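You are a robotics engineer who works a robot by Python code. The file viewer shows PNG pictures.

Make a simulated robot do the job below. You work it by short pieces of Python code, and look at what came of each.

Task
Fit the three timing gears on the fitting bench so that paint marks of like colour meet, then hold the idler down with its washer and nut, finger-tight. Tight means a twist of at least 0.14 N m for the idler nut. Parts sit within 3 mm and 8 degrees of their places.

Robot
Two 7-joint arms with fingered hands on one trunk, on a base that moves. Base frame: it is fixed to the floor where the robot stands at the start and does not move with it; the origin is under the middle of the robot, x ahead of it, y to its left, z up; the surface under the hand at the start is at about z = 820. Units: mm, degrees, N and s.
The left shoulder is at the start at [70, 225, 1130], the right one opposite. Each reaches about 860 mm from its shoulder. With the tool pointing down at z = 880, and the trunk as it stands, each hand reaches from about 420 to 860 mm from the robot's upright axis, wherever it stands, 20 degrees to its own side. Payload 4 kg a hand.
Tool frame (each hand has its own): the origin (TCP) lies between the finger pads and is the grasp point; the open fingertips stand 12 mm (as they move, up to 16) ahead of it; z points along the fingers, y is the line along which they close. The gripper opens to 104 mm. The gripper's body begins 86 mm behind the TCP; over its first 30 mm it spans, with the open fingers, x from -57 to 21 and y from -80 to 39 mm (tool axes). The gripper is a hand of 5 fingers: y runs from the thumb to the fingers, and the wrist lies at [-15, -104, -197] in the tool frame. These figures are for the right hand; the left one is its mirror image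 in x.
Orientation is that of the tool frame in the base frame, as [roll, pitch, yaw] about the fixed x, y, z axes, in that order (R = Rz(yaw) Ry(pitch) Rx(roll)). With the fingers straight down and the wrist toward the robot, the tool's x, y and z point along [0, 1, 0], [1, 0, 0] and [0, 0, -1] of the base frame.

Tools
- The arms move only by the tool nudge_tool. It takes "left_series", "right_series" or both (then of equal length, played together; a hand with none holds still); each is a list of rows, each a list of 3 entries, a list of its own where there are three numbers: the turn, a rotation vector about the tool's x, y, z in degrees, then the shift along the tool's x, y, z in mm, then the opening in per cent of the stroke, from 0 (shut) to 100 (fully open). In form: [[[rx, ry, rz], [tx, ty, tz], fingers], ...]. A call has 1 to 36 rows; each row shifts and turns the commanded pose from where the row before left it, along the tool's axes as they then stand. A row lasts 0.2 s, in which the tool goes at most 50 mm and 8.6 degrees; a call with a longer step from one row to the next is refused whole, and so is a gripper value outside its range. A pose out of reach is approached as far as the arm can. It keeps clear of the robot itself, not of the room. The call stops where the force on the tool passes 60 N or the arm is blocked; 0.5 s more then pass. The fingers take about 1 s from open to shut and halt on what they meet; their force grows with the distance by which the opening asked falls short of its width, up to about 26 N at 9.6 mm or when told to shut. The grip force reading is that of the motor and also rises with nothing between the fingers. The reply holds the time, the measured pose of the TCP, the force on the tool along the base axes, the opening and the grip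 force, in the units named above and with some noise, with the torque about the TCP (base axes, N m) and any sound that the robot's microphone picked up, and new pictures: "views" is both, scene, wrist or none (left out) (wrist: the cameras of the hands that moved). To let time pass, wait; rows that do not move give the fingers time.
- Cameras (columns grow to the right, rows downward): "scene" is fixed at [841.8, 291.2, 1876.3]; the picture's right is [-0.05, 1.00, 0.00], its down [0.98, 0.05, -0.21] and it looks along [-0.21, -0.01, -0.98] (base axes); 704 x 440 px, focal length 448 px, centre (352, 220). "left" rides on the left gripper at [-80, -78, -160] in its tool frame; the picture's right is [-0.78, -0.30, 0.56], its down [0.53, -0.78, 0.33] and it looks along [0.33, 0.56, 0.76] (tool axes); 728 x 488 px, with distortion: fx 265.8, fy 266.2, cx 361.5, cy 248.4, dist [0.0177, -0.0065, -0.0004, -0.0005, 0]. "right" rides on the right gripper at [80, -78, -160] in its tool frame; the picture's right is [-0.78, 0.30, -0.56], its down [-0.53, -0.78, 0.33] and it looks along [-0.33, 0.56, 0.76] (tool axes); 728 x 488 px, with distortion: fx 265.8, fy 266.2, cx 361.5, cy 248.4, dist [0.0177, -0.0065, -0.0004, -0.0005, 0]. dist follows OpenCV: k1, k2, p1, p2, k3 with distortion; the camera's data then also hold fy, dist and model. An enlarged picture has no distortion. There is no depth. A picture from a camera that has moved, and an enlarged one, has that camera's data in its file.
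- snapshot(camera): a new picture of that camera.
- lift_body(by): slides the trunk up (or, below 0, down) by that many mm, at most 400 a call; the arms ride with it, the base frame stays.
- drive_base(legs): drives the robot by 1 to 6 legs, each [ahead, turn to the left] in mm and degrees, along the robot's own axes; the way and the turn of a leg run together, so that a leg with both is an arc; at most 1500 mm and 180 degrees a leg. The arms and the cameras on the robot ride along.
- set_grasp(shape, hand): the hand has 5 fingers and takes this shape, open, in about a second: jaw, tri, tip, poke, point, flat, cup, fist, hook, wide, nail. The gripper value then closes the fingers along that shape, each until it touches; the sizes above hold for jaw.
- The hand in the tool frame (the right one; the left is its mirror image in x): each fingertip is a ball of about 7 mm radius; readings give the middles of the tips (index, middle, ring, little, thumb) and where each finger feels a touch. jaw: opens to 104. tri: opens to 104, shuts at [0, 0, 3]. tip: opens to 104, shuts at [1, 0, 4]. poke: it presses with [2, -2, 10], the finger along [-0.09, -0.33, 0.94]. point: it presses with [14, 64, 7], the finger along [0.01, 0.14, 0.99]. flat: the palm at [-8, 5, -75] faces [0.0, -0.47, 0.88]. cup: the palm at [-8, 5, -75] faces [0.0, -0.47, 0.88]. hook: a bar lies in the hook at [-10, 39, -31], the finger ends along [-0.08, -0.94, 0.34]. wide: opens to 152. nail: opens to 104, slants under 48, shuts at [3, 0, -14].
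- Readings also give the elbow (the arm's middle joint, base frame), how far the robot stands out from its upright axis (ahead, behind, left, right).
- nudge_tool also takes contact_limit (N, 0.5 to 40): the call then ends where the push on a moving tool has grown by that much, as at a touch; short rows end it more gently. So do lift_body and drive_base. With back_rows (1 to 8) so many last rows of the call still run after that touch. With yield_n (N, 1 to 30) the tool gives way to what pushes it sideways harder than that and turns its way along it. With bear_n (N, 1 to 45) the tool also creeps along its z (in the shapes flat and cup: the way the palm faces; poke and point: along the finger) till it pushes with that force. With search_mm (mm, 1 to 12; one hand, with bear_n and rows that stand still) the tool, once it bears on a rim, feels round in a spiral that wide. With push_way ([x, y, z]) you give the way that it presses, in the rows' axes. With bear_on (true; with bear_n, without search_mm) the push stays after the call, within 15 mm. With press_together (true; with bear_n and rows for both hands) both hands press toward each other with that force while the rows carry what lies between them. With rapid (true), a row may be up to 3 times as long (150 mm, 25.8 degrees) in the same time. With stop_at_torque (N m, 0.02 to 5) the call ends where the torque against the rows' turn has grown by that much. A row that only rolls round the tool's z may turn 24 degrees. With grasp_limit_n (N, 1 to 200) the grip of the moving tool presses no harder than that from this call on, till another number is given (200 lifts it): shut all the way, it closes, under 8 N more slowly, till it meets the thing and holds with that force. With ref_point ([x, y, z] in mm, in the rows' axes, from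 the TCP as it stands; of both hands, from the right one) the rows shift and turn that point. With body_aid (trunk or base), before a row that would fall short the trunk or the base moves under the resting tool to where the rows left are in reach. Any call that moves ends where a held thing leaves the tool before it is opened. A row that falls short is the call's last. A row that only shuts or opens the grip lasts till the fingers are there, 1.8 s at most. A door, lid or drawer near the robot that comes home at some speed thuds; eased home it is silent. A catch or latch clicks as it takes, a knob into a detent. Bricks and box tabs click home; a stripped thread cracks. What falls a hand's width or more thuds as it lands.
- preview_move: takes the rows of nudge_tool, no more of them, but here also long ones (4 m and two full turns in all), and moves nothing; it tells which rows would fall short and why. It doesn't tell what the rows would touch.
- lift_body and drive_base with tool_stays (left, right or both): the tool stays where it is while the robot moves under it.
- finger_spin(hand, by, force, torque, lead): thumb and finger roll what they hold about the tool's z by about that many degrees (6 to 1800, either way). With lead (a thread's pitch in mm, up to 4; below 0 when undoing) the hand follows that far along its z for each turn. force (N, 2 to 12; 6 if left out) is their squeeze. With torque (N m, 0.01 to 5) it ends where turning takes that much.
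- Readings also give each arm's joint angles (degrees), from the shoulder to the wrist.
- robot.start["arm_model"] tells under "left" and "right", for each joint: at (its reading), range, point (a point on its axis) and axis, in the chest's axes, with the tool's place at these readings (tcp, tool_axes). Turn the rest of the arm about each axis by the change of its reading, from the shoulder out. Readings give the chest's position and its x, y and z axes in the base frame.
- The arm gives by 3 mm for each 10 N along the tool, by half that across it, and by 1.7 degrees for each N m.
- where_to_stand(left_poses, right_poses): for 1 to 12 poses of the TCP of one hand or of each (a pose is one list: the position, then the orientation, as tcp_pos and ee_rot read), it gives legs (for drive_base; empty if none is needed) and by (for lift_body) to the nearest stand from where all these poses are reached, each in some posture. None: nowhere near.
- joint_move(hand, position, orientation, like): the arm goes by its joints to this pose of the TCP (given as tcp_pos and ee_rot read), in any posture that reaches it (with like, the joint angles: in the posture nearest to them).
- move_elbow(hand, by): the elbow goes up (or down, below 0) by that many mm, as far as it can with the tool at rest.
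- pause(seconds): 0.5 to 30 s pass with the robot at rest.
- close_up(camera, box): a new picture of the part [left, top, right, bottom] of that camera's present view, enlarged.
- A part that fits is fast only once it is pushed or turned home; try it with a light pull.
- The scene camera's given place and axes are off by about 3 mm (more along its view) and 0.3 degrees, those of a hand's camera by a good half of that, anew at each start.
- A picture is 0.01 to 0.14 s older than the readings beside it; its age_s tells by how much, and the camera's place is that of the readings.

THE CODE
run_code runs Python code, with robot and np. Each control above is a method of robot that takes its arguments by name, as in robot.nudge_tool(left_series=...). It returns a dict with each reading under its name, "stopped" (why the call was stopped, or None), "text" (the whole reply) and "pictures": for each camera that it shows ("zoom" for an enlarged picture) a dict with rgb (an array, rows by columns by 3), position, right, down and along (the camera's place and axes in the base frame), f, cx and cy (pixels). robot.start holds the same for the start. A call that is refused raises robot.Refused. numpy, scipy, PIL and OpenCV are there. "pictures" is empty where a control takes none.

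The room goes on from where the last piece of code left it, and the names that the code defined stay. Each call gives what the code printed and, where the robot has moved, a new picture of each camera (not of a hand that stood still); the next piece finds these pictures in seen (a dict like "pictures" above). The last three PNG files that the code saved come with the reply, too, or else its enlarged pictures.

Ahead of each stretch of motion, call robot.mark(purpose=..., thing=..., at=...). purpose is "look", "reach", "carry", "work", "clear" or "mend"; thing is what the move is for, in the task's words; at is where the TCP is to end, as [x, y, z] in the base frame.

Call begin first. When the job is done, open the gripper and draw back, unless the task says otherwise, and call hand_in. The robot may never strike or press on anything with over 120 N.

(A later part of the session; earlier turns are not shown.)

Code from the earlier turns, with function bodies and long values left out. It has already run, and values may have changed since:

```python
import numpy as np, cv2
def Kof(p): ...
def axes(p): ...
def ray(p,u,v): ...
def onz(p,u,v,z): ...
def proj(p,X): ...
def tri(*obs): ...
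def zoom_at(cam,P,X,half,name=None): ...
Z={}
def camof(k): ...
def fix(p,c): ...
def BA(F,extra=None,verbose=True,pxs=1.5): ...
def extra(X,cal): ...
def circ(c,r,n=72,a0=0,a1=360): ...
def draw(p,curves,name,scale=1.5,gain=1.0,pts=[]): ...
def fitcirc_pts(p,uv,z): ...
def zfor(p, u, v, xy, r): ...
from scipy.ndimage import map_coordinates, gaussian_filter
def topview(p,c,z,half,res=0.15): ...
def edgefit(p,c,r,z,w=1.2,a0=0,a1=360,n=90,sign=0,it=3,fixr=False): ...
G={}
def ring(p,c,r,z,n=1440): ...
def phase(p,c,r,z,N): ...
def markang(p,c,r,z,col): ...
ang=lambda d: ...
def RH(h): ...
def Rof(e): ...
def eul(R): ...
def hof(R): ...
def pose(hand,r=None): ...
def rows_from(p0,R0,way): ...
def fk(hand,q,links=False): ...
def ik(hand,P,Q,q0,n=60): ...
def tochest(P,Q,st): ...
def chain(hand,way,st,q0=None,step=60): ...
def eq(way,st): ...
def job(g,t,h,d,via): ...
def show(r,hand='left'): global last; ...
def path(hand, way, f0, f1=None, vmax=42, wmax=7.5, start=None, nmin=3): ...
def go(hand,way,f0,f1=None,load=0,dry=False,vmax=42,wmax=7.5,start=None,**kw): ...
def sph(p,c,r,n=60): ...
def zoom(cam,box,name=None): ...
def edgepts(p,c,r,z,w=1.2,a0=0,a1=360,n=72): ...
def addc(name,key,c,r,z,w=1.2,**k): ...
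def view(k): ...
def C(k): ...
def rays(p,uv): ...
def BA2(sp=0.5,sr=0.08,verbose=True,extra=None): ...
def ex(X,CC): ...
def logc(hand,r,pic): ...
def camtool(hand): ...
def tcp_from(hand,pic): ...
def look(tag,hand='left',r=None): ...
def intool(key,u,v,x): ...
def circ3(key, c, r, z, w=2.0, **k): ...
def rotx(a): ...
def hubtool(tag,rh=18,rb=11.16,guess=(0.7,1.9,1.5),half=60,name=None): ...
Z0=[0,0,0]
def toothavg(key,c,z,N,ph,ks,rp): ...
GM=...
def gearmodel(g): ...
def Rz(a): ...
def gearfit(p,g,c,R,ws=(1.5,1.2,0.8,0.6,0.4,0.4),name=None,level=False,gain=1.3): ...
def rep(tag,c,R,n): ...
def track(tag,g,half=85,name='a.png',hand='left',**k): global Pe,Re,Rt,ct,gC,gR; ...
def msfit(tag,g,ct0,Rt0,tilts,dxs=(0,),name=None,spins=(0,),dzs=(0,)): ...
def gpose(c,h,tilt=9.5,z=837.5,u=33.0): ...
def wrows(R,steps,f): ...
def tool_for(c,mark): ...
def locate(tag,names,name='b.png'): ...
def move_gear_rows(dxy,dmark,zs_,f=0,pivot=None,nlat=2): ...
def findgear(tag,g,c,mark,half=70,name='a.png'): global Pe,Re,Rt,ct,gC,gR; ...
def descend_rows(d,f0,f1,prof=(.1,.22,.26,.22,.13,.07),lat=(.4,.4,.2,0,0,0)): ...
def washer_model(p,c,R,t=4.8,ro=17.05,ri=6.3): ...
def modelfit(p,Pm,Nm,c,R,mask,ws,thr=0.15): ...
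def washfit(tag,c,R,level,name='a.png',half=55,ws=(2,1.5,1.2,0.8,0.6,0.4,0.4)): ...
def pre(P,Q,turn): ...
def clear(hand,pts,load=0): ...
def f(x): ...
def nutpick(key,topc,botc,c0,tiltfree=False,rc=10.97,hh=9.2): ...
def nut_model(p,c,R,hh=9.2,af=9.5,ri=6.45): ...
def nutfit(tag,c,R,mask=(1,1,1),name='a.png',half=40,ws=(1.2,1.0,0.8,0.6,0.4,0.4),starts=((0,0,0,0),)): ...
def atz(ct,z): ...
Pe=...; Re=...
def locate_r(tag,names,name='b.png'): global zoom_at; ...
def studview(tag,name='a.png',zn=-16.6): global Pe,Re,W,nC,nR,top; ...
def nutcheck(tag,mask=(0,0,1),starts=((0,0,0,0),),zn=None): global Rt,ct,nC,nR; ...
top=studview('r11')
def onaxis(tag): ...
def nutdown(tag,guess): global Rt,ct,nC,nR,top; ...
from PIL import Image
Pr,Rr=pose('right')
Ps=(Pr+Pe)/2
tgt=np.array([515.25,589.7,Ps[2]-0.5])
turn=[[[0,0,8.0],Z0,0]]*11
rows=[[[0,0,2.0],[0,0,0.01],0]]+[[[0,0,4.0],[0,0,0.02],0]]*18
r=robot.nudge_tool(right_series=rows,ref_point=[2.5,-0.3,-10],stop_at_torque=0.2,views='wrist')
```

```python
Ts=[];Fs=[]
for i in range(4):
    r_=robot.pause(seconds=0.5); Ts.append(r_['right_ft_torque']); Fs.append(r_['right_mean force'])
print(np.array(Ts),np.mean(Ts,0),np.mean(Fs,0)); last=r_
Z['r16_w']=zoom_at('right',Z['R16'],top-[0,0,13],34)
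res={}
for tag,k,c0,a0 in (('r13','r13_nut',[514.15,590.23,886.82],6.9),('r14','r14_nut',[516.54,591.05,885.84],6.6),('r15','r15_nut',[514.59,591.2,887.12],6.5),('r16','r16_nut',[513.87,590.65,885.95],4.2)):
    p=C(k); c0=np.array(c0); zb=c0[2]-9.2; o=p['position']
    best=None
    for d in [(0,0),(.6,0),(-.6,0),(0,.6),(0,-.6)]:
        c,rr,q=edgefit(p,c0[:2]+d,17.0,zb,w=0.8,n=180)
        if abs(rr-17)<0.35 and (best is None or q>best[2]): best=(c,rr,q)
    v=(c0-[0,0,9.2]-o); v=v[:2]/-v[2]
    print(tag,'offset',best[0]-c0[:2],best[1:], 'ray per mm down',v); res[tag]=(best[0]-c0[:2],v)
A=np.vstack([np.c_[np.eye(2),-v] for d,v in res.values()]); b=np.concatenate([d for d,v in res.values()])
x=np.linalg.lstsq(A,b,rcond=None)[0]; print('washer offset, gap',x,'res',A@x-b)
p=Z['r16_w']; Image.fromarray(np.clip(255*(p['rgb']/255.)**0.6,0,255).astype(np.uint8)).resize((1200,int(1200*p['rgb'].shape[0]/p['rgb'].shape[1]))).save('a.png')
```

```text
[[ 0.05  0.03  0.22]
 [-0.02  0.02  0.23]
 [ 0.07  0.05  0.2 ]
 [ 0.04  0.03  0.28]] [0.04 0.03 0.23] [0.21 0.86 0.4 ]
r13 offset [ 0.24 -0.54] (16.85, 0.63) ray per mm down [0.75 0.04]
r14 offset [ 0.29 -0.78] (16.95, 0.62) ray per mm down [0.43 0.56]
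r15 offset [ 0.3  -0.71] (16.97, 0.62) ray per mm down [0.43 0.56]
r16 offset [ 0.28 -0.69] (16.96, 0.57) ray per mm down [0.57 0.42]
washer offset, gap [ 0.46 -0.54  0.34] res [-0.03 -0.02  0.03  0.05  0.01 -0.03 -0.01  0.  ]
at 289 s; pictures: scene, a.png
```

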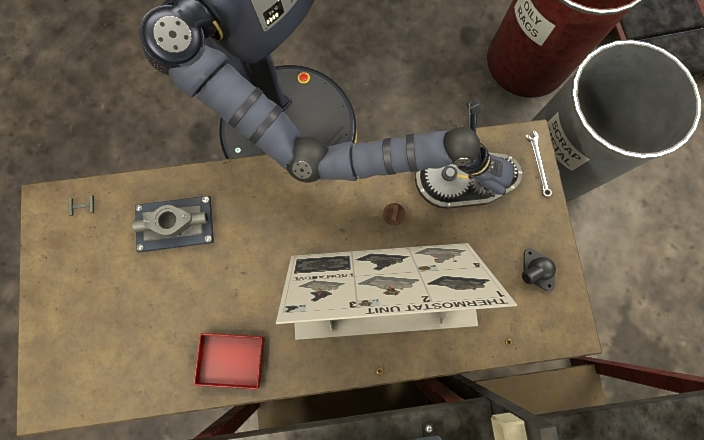

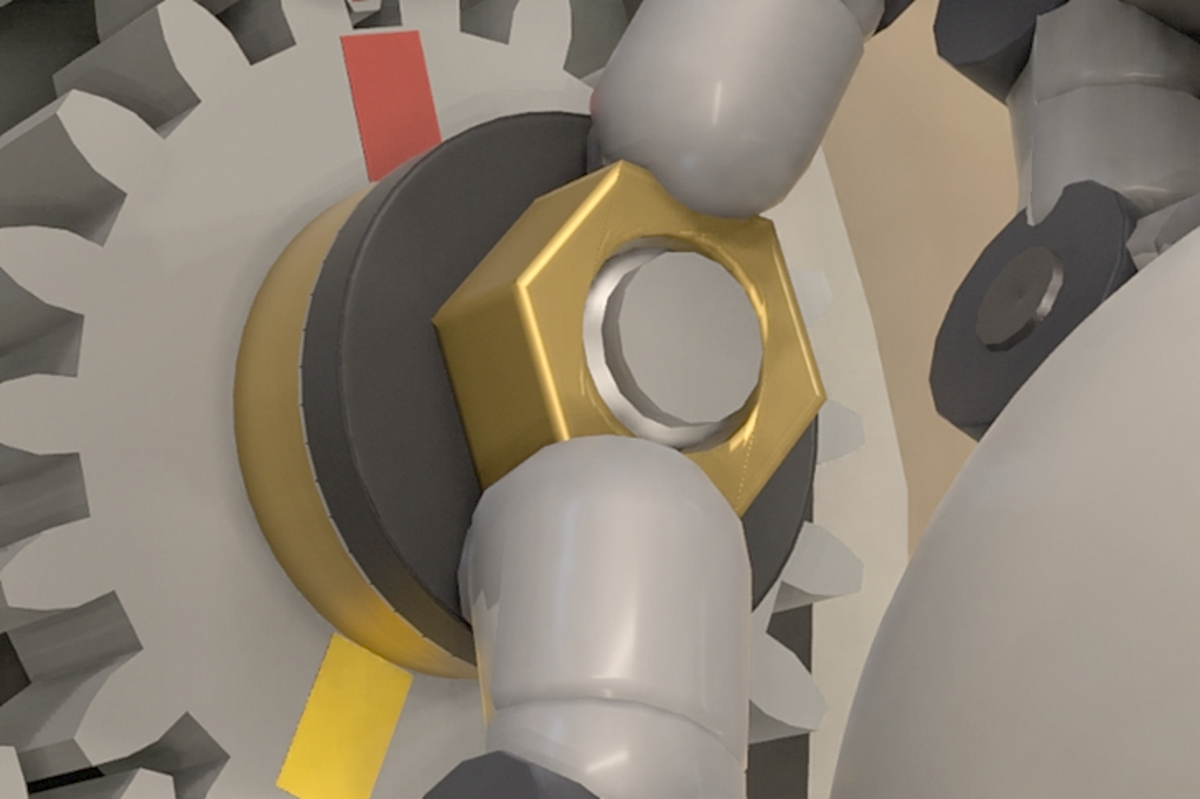

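```python
V={'r13':('r13_w',[514.15,590.23,886.82]),'r15':('r15_nut',[514.59,591.2,887.12]),'r16':('r16_w',[513.87,590.65,885.95])}
ims=[]
for tag,(k,c0) in V.items():
    p=C(k); c0=np.array(c0); o=p['position']; a=np.degrees(np.arctan2(*(o-c0)[[1,0]]))
    # radial profile on the side facing the camera, projected on the nut's top plane
    dirs=np.radians(a+np.linspace(-6,6,13)); s=np.arange(4,45,0.02)
    P=np.stack([c0[0]+s[None]*np.cos(dirs)[:,None]*1.0,c0[1]+s[None]*np.sin(dirs)[:,None],np.full((13,len(s)),c0[2])],-1)[5:8]
    uv=proj(p,P.reshape(-1,3))-.5; im=gaussian_filter(np.sqrt(p['rgb'].astype(float)),(.7,.7,0))
    v=np.stack([map_coordinates(im[...,j],[uv[:,1],uv[:,0]],order=1,mode='nearest') for j in range(3)],-1).reshape(3,-1,3).mean(0)
    g=np.linalg.norm(np.gradient(v,axis=0),axis=1)
    from scipy.signal import find_peaks
    pk,_=find_peaks(gaussian_filter(g,2),height=0.012,distance=15)
    D=np.linalg.norm((o-c0)[:2]); H=(o-c0)[2]
    print(tag,'view az %.1f D %.1f H %.1f'%(a,D,H),[(round(s[i],2),round(float(g[i]),3)) for i in pk])
    for nm,r_,zs_ in (('washer bottom',17.05,np.arange(-15.5,-12.9,0.25)),):
        out=[(z,)+edgefit(p,c0[:2]+[0.4,-0.5],r_,c0[2]+z,w=0.6,a0=a-60,a1=a+60,n=60,fixr=True) for z in zs_]
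        for t in out[::2]: print('   ',nm,t[0],t[1]-c0[:2],t[3])
    for z in (-24,-25,-26,-27,-28):
        out=[edgefit(p,c0[:2],r_,c0[2]+z,w=0.8,a0=a-65,a1=a+65,n=80) for r_ in np.arange(12.5,18,0.5)]
        t=max(out,key=lambda t:t[2]); print('    hub foot',z,t[0]-c0[:2],t[1:])
print(G, GM.keys()); print({k:(v.get('rh'),v.get('rb'),v.get('hh')) for k,v in GM.items()})
```

```text
r13 view az -177.1 D 115.3 H 144.9 [(np.float64(4.12), 0.069), (np.float64(5.1), 0.527), (np.float64(5.58), 0.016), (np.float64(6.28), 0.345), (np.float64(7.44), 0.016), (np.float64(9.42), 0.035), (np.float64(9.98), 0.446), (np.float64(10.64), 0.412), (np.float64(11.62), 0.014), (np.float64(15.38), 0.013), (np.float64(16.04), 0.031), (np.float64(16.82), 0.188), (np.float64(17.22), 0.05), (np.float64(17.58), 0.033), (np.float64(17.98), 0.027), (np.float64(18.46), 0.015), (np.float64(19.26), 0.019), (np.float64(21.54), 0.012), (np.float64(22.08), 0.015), (np.float64(22.42), 0.097), (np.float64(25.22), 0.564), (np.float64(25.9), 0.016), (np.float64(26.34), 0.019), (np.float64(28.76), 0.019), (np.float64(29.14), 0.035), (np.float64(29.46), 0.042), (np.float64(29.82), 0.056), (np.float64(30.16), 0.337), (np.float64(30.8), 0.024), (np.float64(31.12), 0.025), (np.float64(31.5), 0.034), (np.float64(32.26), 0.017), (np.float64(32.78), 0.015), (np.float64(33.68), 0.016), (np.float64(34.34), 0.016), (np.float64(42.1), 0.019), (np.float64(42.74), 0.067), (np.float64(44.32), 0.154), (np.float64(44.72), 0.023)]
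    washer bottom -15.5 [ 1.49 -0.47] 0.77
    washer bottom -15.0 [ 1.19 -0.49] 0.87
    washer bottom -14.5 [ 0.89 -0.51] 0.85
    washer bottom -14.0 [ 0.58 -0.52] 0.85
    washer bottom -13.5 [ 0.27 -0.56] 0.85
    washer bottom -13.0 [-0.03 -0.6 ] 0.83
    hub foot -24 [-0.26  0.15] (15.83, 0.9)
    hub foot -25 [0.36 0.18] (15.87, 0.9)
    hub foot -26 [1.08 0.22] (16.0, 0.9)
    hub foot -27 [1.76 0.26] (16.1, 0.9)
    hub foot -28 [2.45 0.3 ] (16.19, 0.9)
r15 view az -127.7 D 109.7 H 145.5 [(np.float64(4.34), 0.024), (np.float64(4.9), 0.115), (np.float64(5.22), 1.142), (np.float64(6.48), 0.814), (np.float64(6.98), 0.146), (np.float64(7.44), 0.022), (np.float64(7.94), 0.017), (np.float64(9.38), 0.517), (np.float64(9.82), 0.39), (np.float64(11.04), 0.018), (np.float64(11.48), 0.016), (np.float64(12.24), 0.019), (np.float64(14.1), 0.015), (np.float64(14.54), 0.018), (np.float64(15.18), 0.034), (np.float64(15.76), 0.209), (np.float64(16.46), 0.025), (np.float64(16.78), 0.034), (np.float64(17.32), 0.024), (np.float64(17.92), 0.023), (np.float64(18.3), 0.016), (np.float64(18.7), 0.033), (np.float64(19.16), 0.02), (np.float64(20.22), 0.017), (np.float64(21.3), 0.015), (np.float64(22.88), 0.244), (np.float64(25.08), 0.018), (np.float64(25.44), 0.517), (np.float64(26.0), 0.039), (np.float64(26.92), 0.031), (np.float64(28.56), 0.029), (np.float64(29.04), 0.066), (np.float64(29.5), 0.503), (np.float64(30.22), 0.035), (np.float64(30.52), 0.049), (np.float64(31.18), 0.014), (np.float64(31.88), 0.021)]
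    washer bottom -15.5 [0.86 0.06] 0.92
    washer bottom -15.0 [ 0.7  -0.17] 0.92
    washer bottom -14.5 [ 0.53 -0.4 ] 0.92
    washer bottom -14.0 [ 0.36 -0.63] 0.9
    washer bottom -13.5 [ 0.19 -0.86] 0.92
    washer bottom -13.0 [ 0.02 -1.09] 0.9
    hub foot -24 [-0.11 -0.36] (15.94, 0.94)
    hub foot -25 [0.29 0.16] (16.04, 0.94)
    hub foot -26 [0.68 0.66] (16.12, 0.94)
    hub foot -27 [1.09 1.18] (16.23, 0.94)
    hub foot -28 [1.46 1.67] (16.31, 0.95)
r16 view az -143.0 D 109.7 H 146.3 [(np.float64(4.3), 0.093), (np.float64(5.12), 0.944), (np.float64(6.36), 0.691), (np.float64(6.86), 0.248), (np.float64(8.48), 0.036), (np.float64(8.98), 0.459), (np.float64(9.42), 0.39), (np.float64(11.86), 0.016), (np.float64(13.88), 0.014), (np.float64(14.46), 0.017), (np.float64(14.82), 0.032), (np.float64(15.36), 0.255), (np.float64(16.08), 0.026), (np.float64(16.46), 0.022), (np.float64(16.8), 0.027), (np.float64(18.36), 0.016), (np.float64(22.02), 0.024), (np.float64(22.56), 0.12), (np.float64(23.02), 0.018), (np.float64(25.14), 0.523), (np.float64(26.12), 0.021), (np.float64(27.14), 0.016), (np.float64(28.18), 0.021), (np.float64(29.06), 0.07), (np.float64(29.38), 0.431), (np.float64(29.74), 0.055), (np.float64(30.2), 0.031), (np.float64(30.6), 0.043), (np.float64(31.44), 0.017), (np.float64(43.38), 0.041), (np.float64(43.72), 0.353), (np.float64(44.9), 0.018)]
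    washer bottom -15.5 [ 1.11 -0.09] 0.92
    washer bottom -15.0 [ 0.88 -0.25] 0.92
    washer bottom -14.5 [ 0.66 -0.43] 0.92
    washer bottom -14.0 [ 0.44 -0.59] 0.92
    washer bottom -13.5 [ 0.22 -0.77] 0.93
    washer bottom -13.0 [-0.   -0.95] 0.93
    hub foot -24 [-0.12 -0.27] (15.94, 0.99)
    hub foot -25 [0.4  0.13] (16.04, 1.0)
    hub foot -26 [0.9 0.5] (16.12, 0.99)
    hub foot -27 [1.43 0.9 ] (16.23, 0.99)
    hub foot -28 [1.94 1.28] (16.32, 0.99)
{} dict_keys(['cam', 'crank', 'idler', 'washer'])
{'cam': (18, 11.16, None), 'crank': (20, 13.18, None), 'idler': (16, 10.09, None), 'washer': (0.01, 0.01, None)}
at 289 s; pictures: none, as the robot has not moved
```

```python
end=np.array([500.,360.,1010.])
robot.mark(purpose='clear',thing='idler nut',at=end.tolist())
P,R=pose('right'); h=hof(R)
way=[(P+[0,0,35],R),(P+[-3,-35,95],RH(h-6)),(end,RH(60))]
rows,pts=path('right',way,36,45)
rows=[[Z0,Z0,36]]+rows
pv=robot.preview_move(right_series=rows)['text']; c=clear('right',pts); print(len(rows),pv,c); print([np.round(p[0]-P,1).tolist() for p in pts[:5]])
if 'every row' in pv and c[0]>15:
    r=robot.nudge_tool(right_series=rows,views='both'); show(r,'right')
    zoom('scene',[415,140,530,212],'a.png')
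```

```text
11 every row is in reach
right fingertips at the last pose, as now bent (base frame): [[500.0, 375.0, 1024.0], [503.0, 355.0, 1070.0], [515.0, 345.0, 1077.0], [525.0, 337.0, 1082.0], [486.0, 348.0, 1026.0]] (np.float64(129.65517039101775), 0, 2)
[[0.0, 0.0, 13.1], [-0.0, -0.1, 37.8], [-1.4, -15.8, 75.4], [-3.5, -41.0, 98.6], [-5.6, -68.6, 112.1]]
t 293.3 stopped: None | pos [ 495.5  361.7 1011. ] h 59.50 tilt [0.19 0.12] | F [0.5, -0.3, -1.0] T [0.0, -0.01, -0.01] | w 45.8 gf 0.0
   tips [[0.7, 29.8, -14.2], [-8.1, -3.8, -47.1], [-25.5, -7.4, -56.7], [-35.8, -9.1, -63.1], [1.4, -30.6, -15.1]] q [73.6, 29.8, -56.3, 121.0, 51.3, -108.0, 65.5]
    ["right joints allow a turn about the tool's z of: [130.0, -220.0]", 'robot x, y, heading: [142.7, 6.9, 54.1]']
at 293 s; pictures: scene, right, a.png
```

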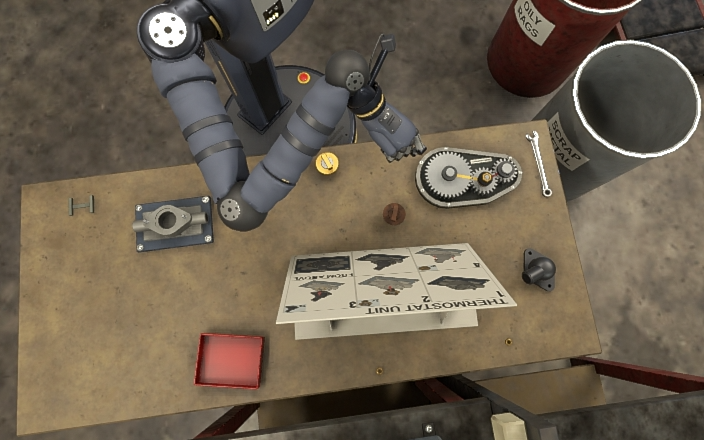

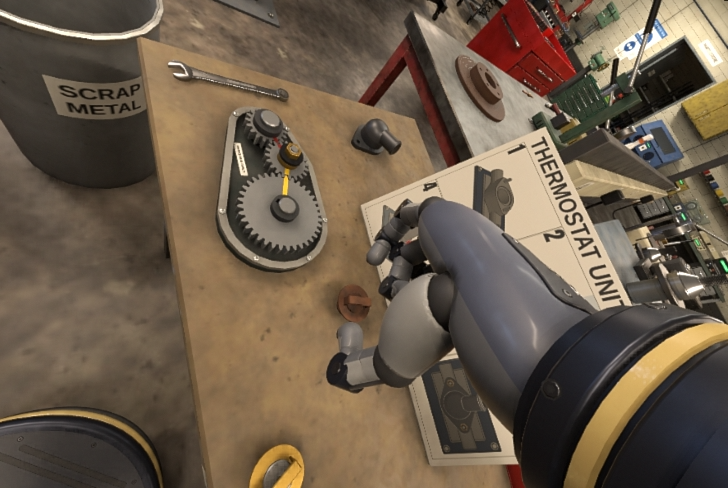

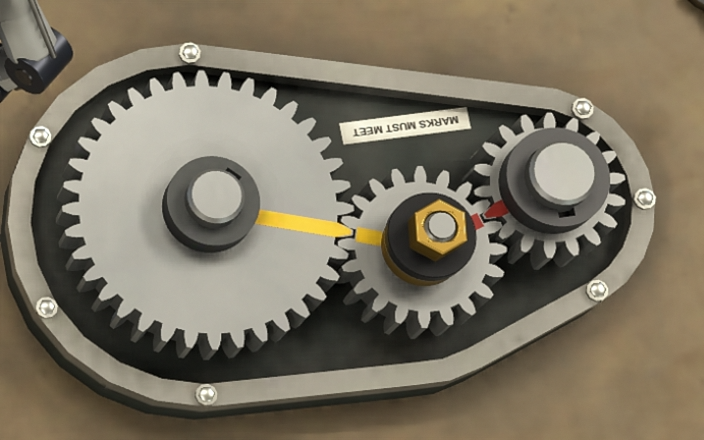

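```python
s0=robot.start['pictures']['scene']['rgb']; s1=robot.snapshot(camera='scene')['pictures']['scene']['rgb']
Image.fromarray(np.vstack([s0[90:],s1[90:]])).resize((1056,1050)).save('b.png')
zoom('right',[215,100,350,200],'a.png')
```

```text
at 293 s; pictures: b.png, a.png
```

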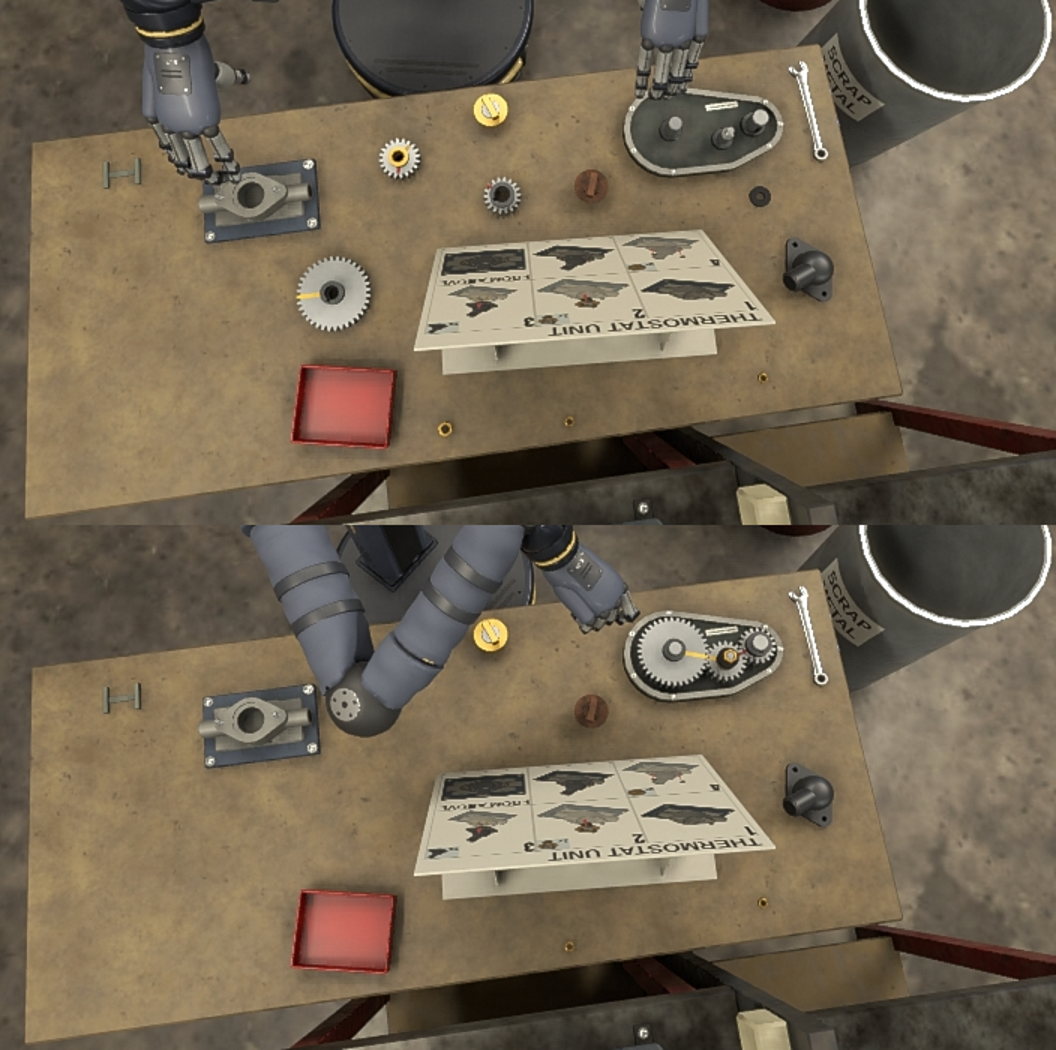

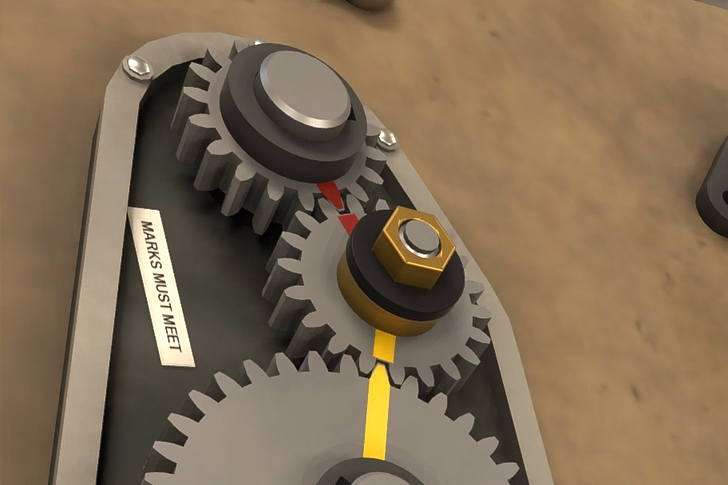

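Request:
hand_in()

```text
Handed in.
```

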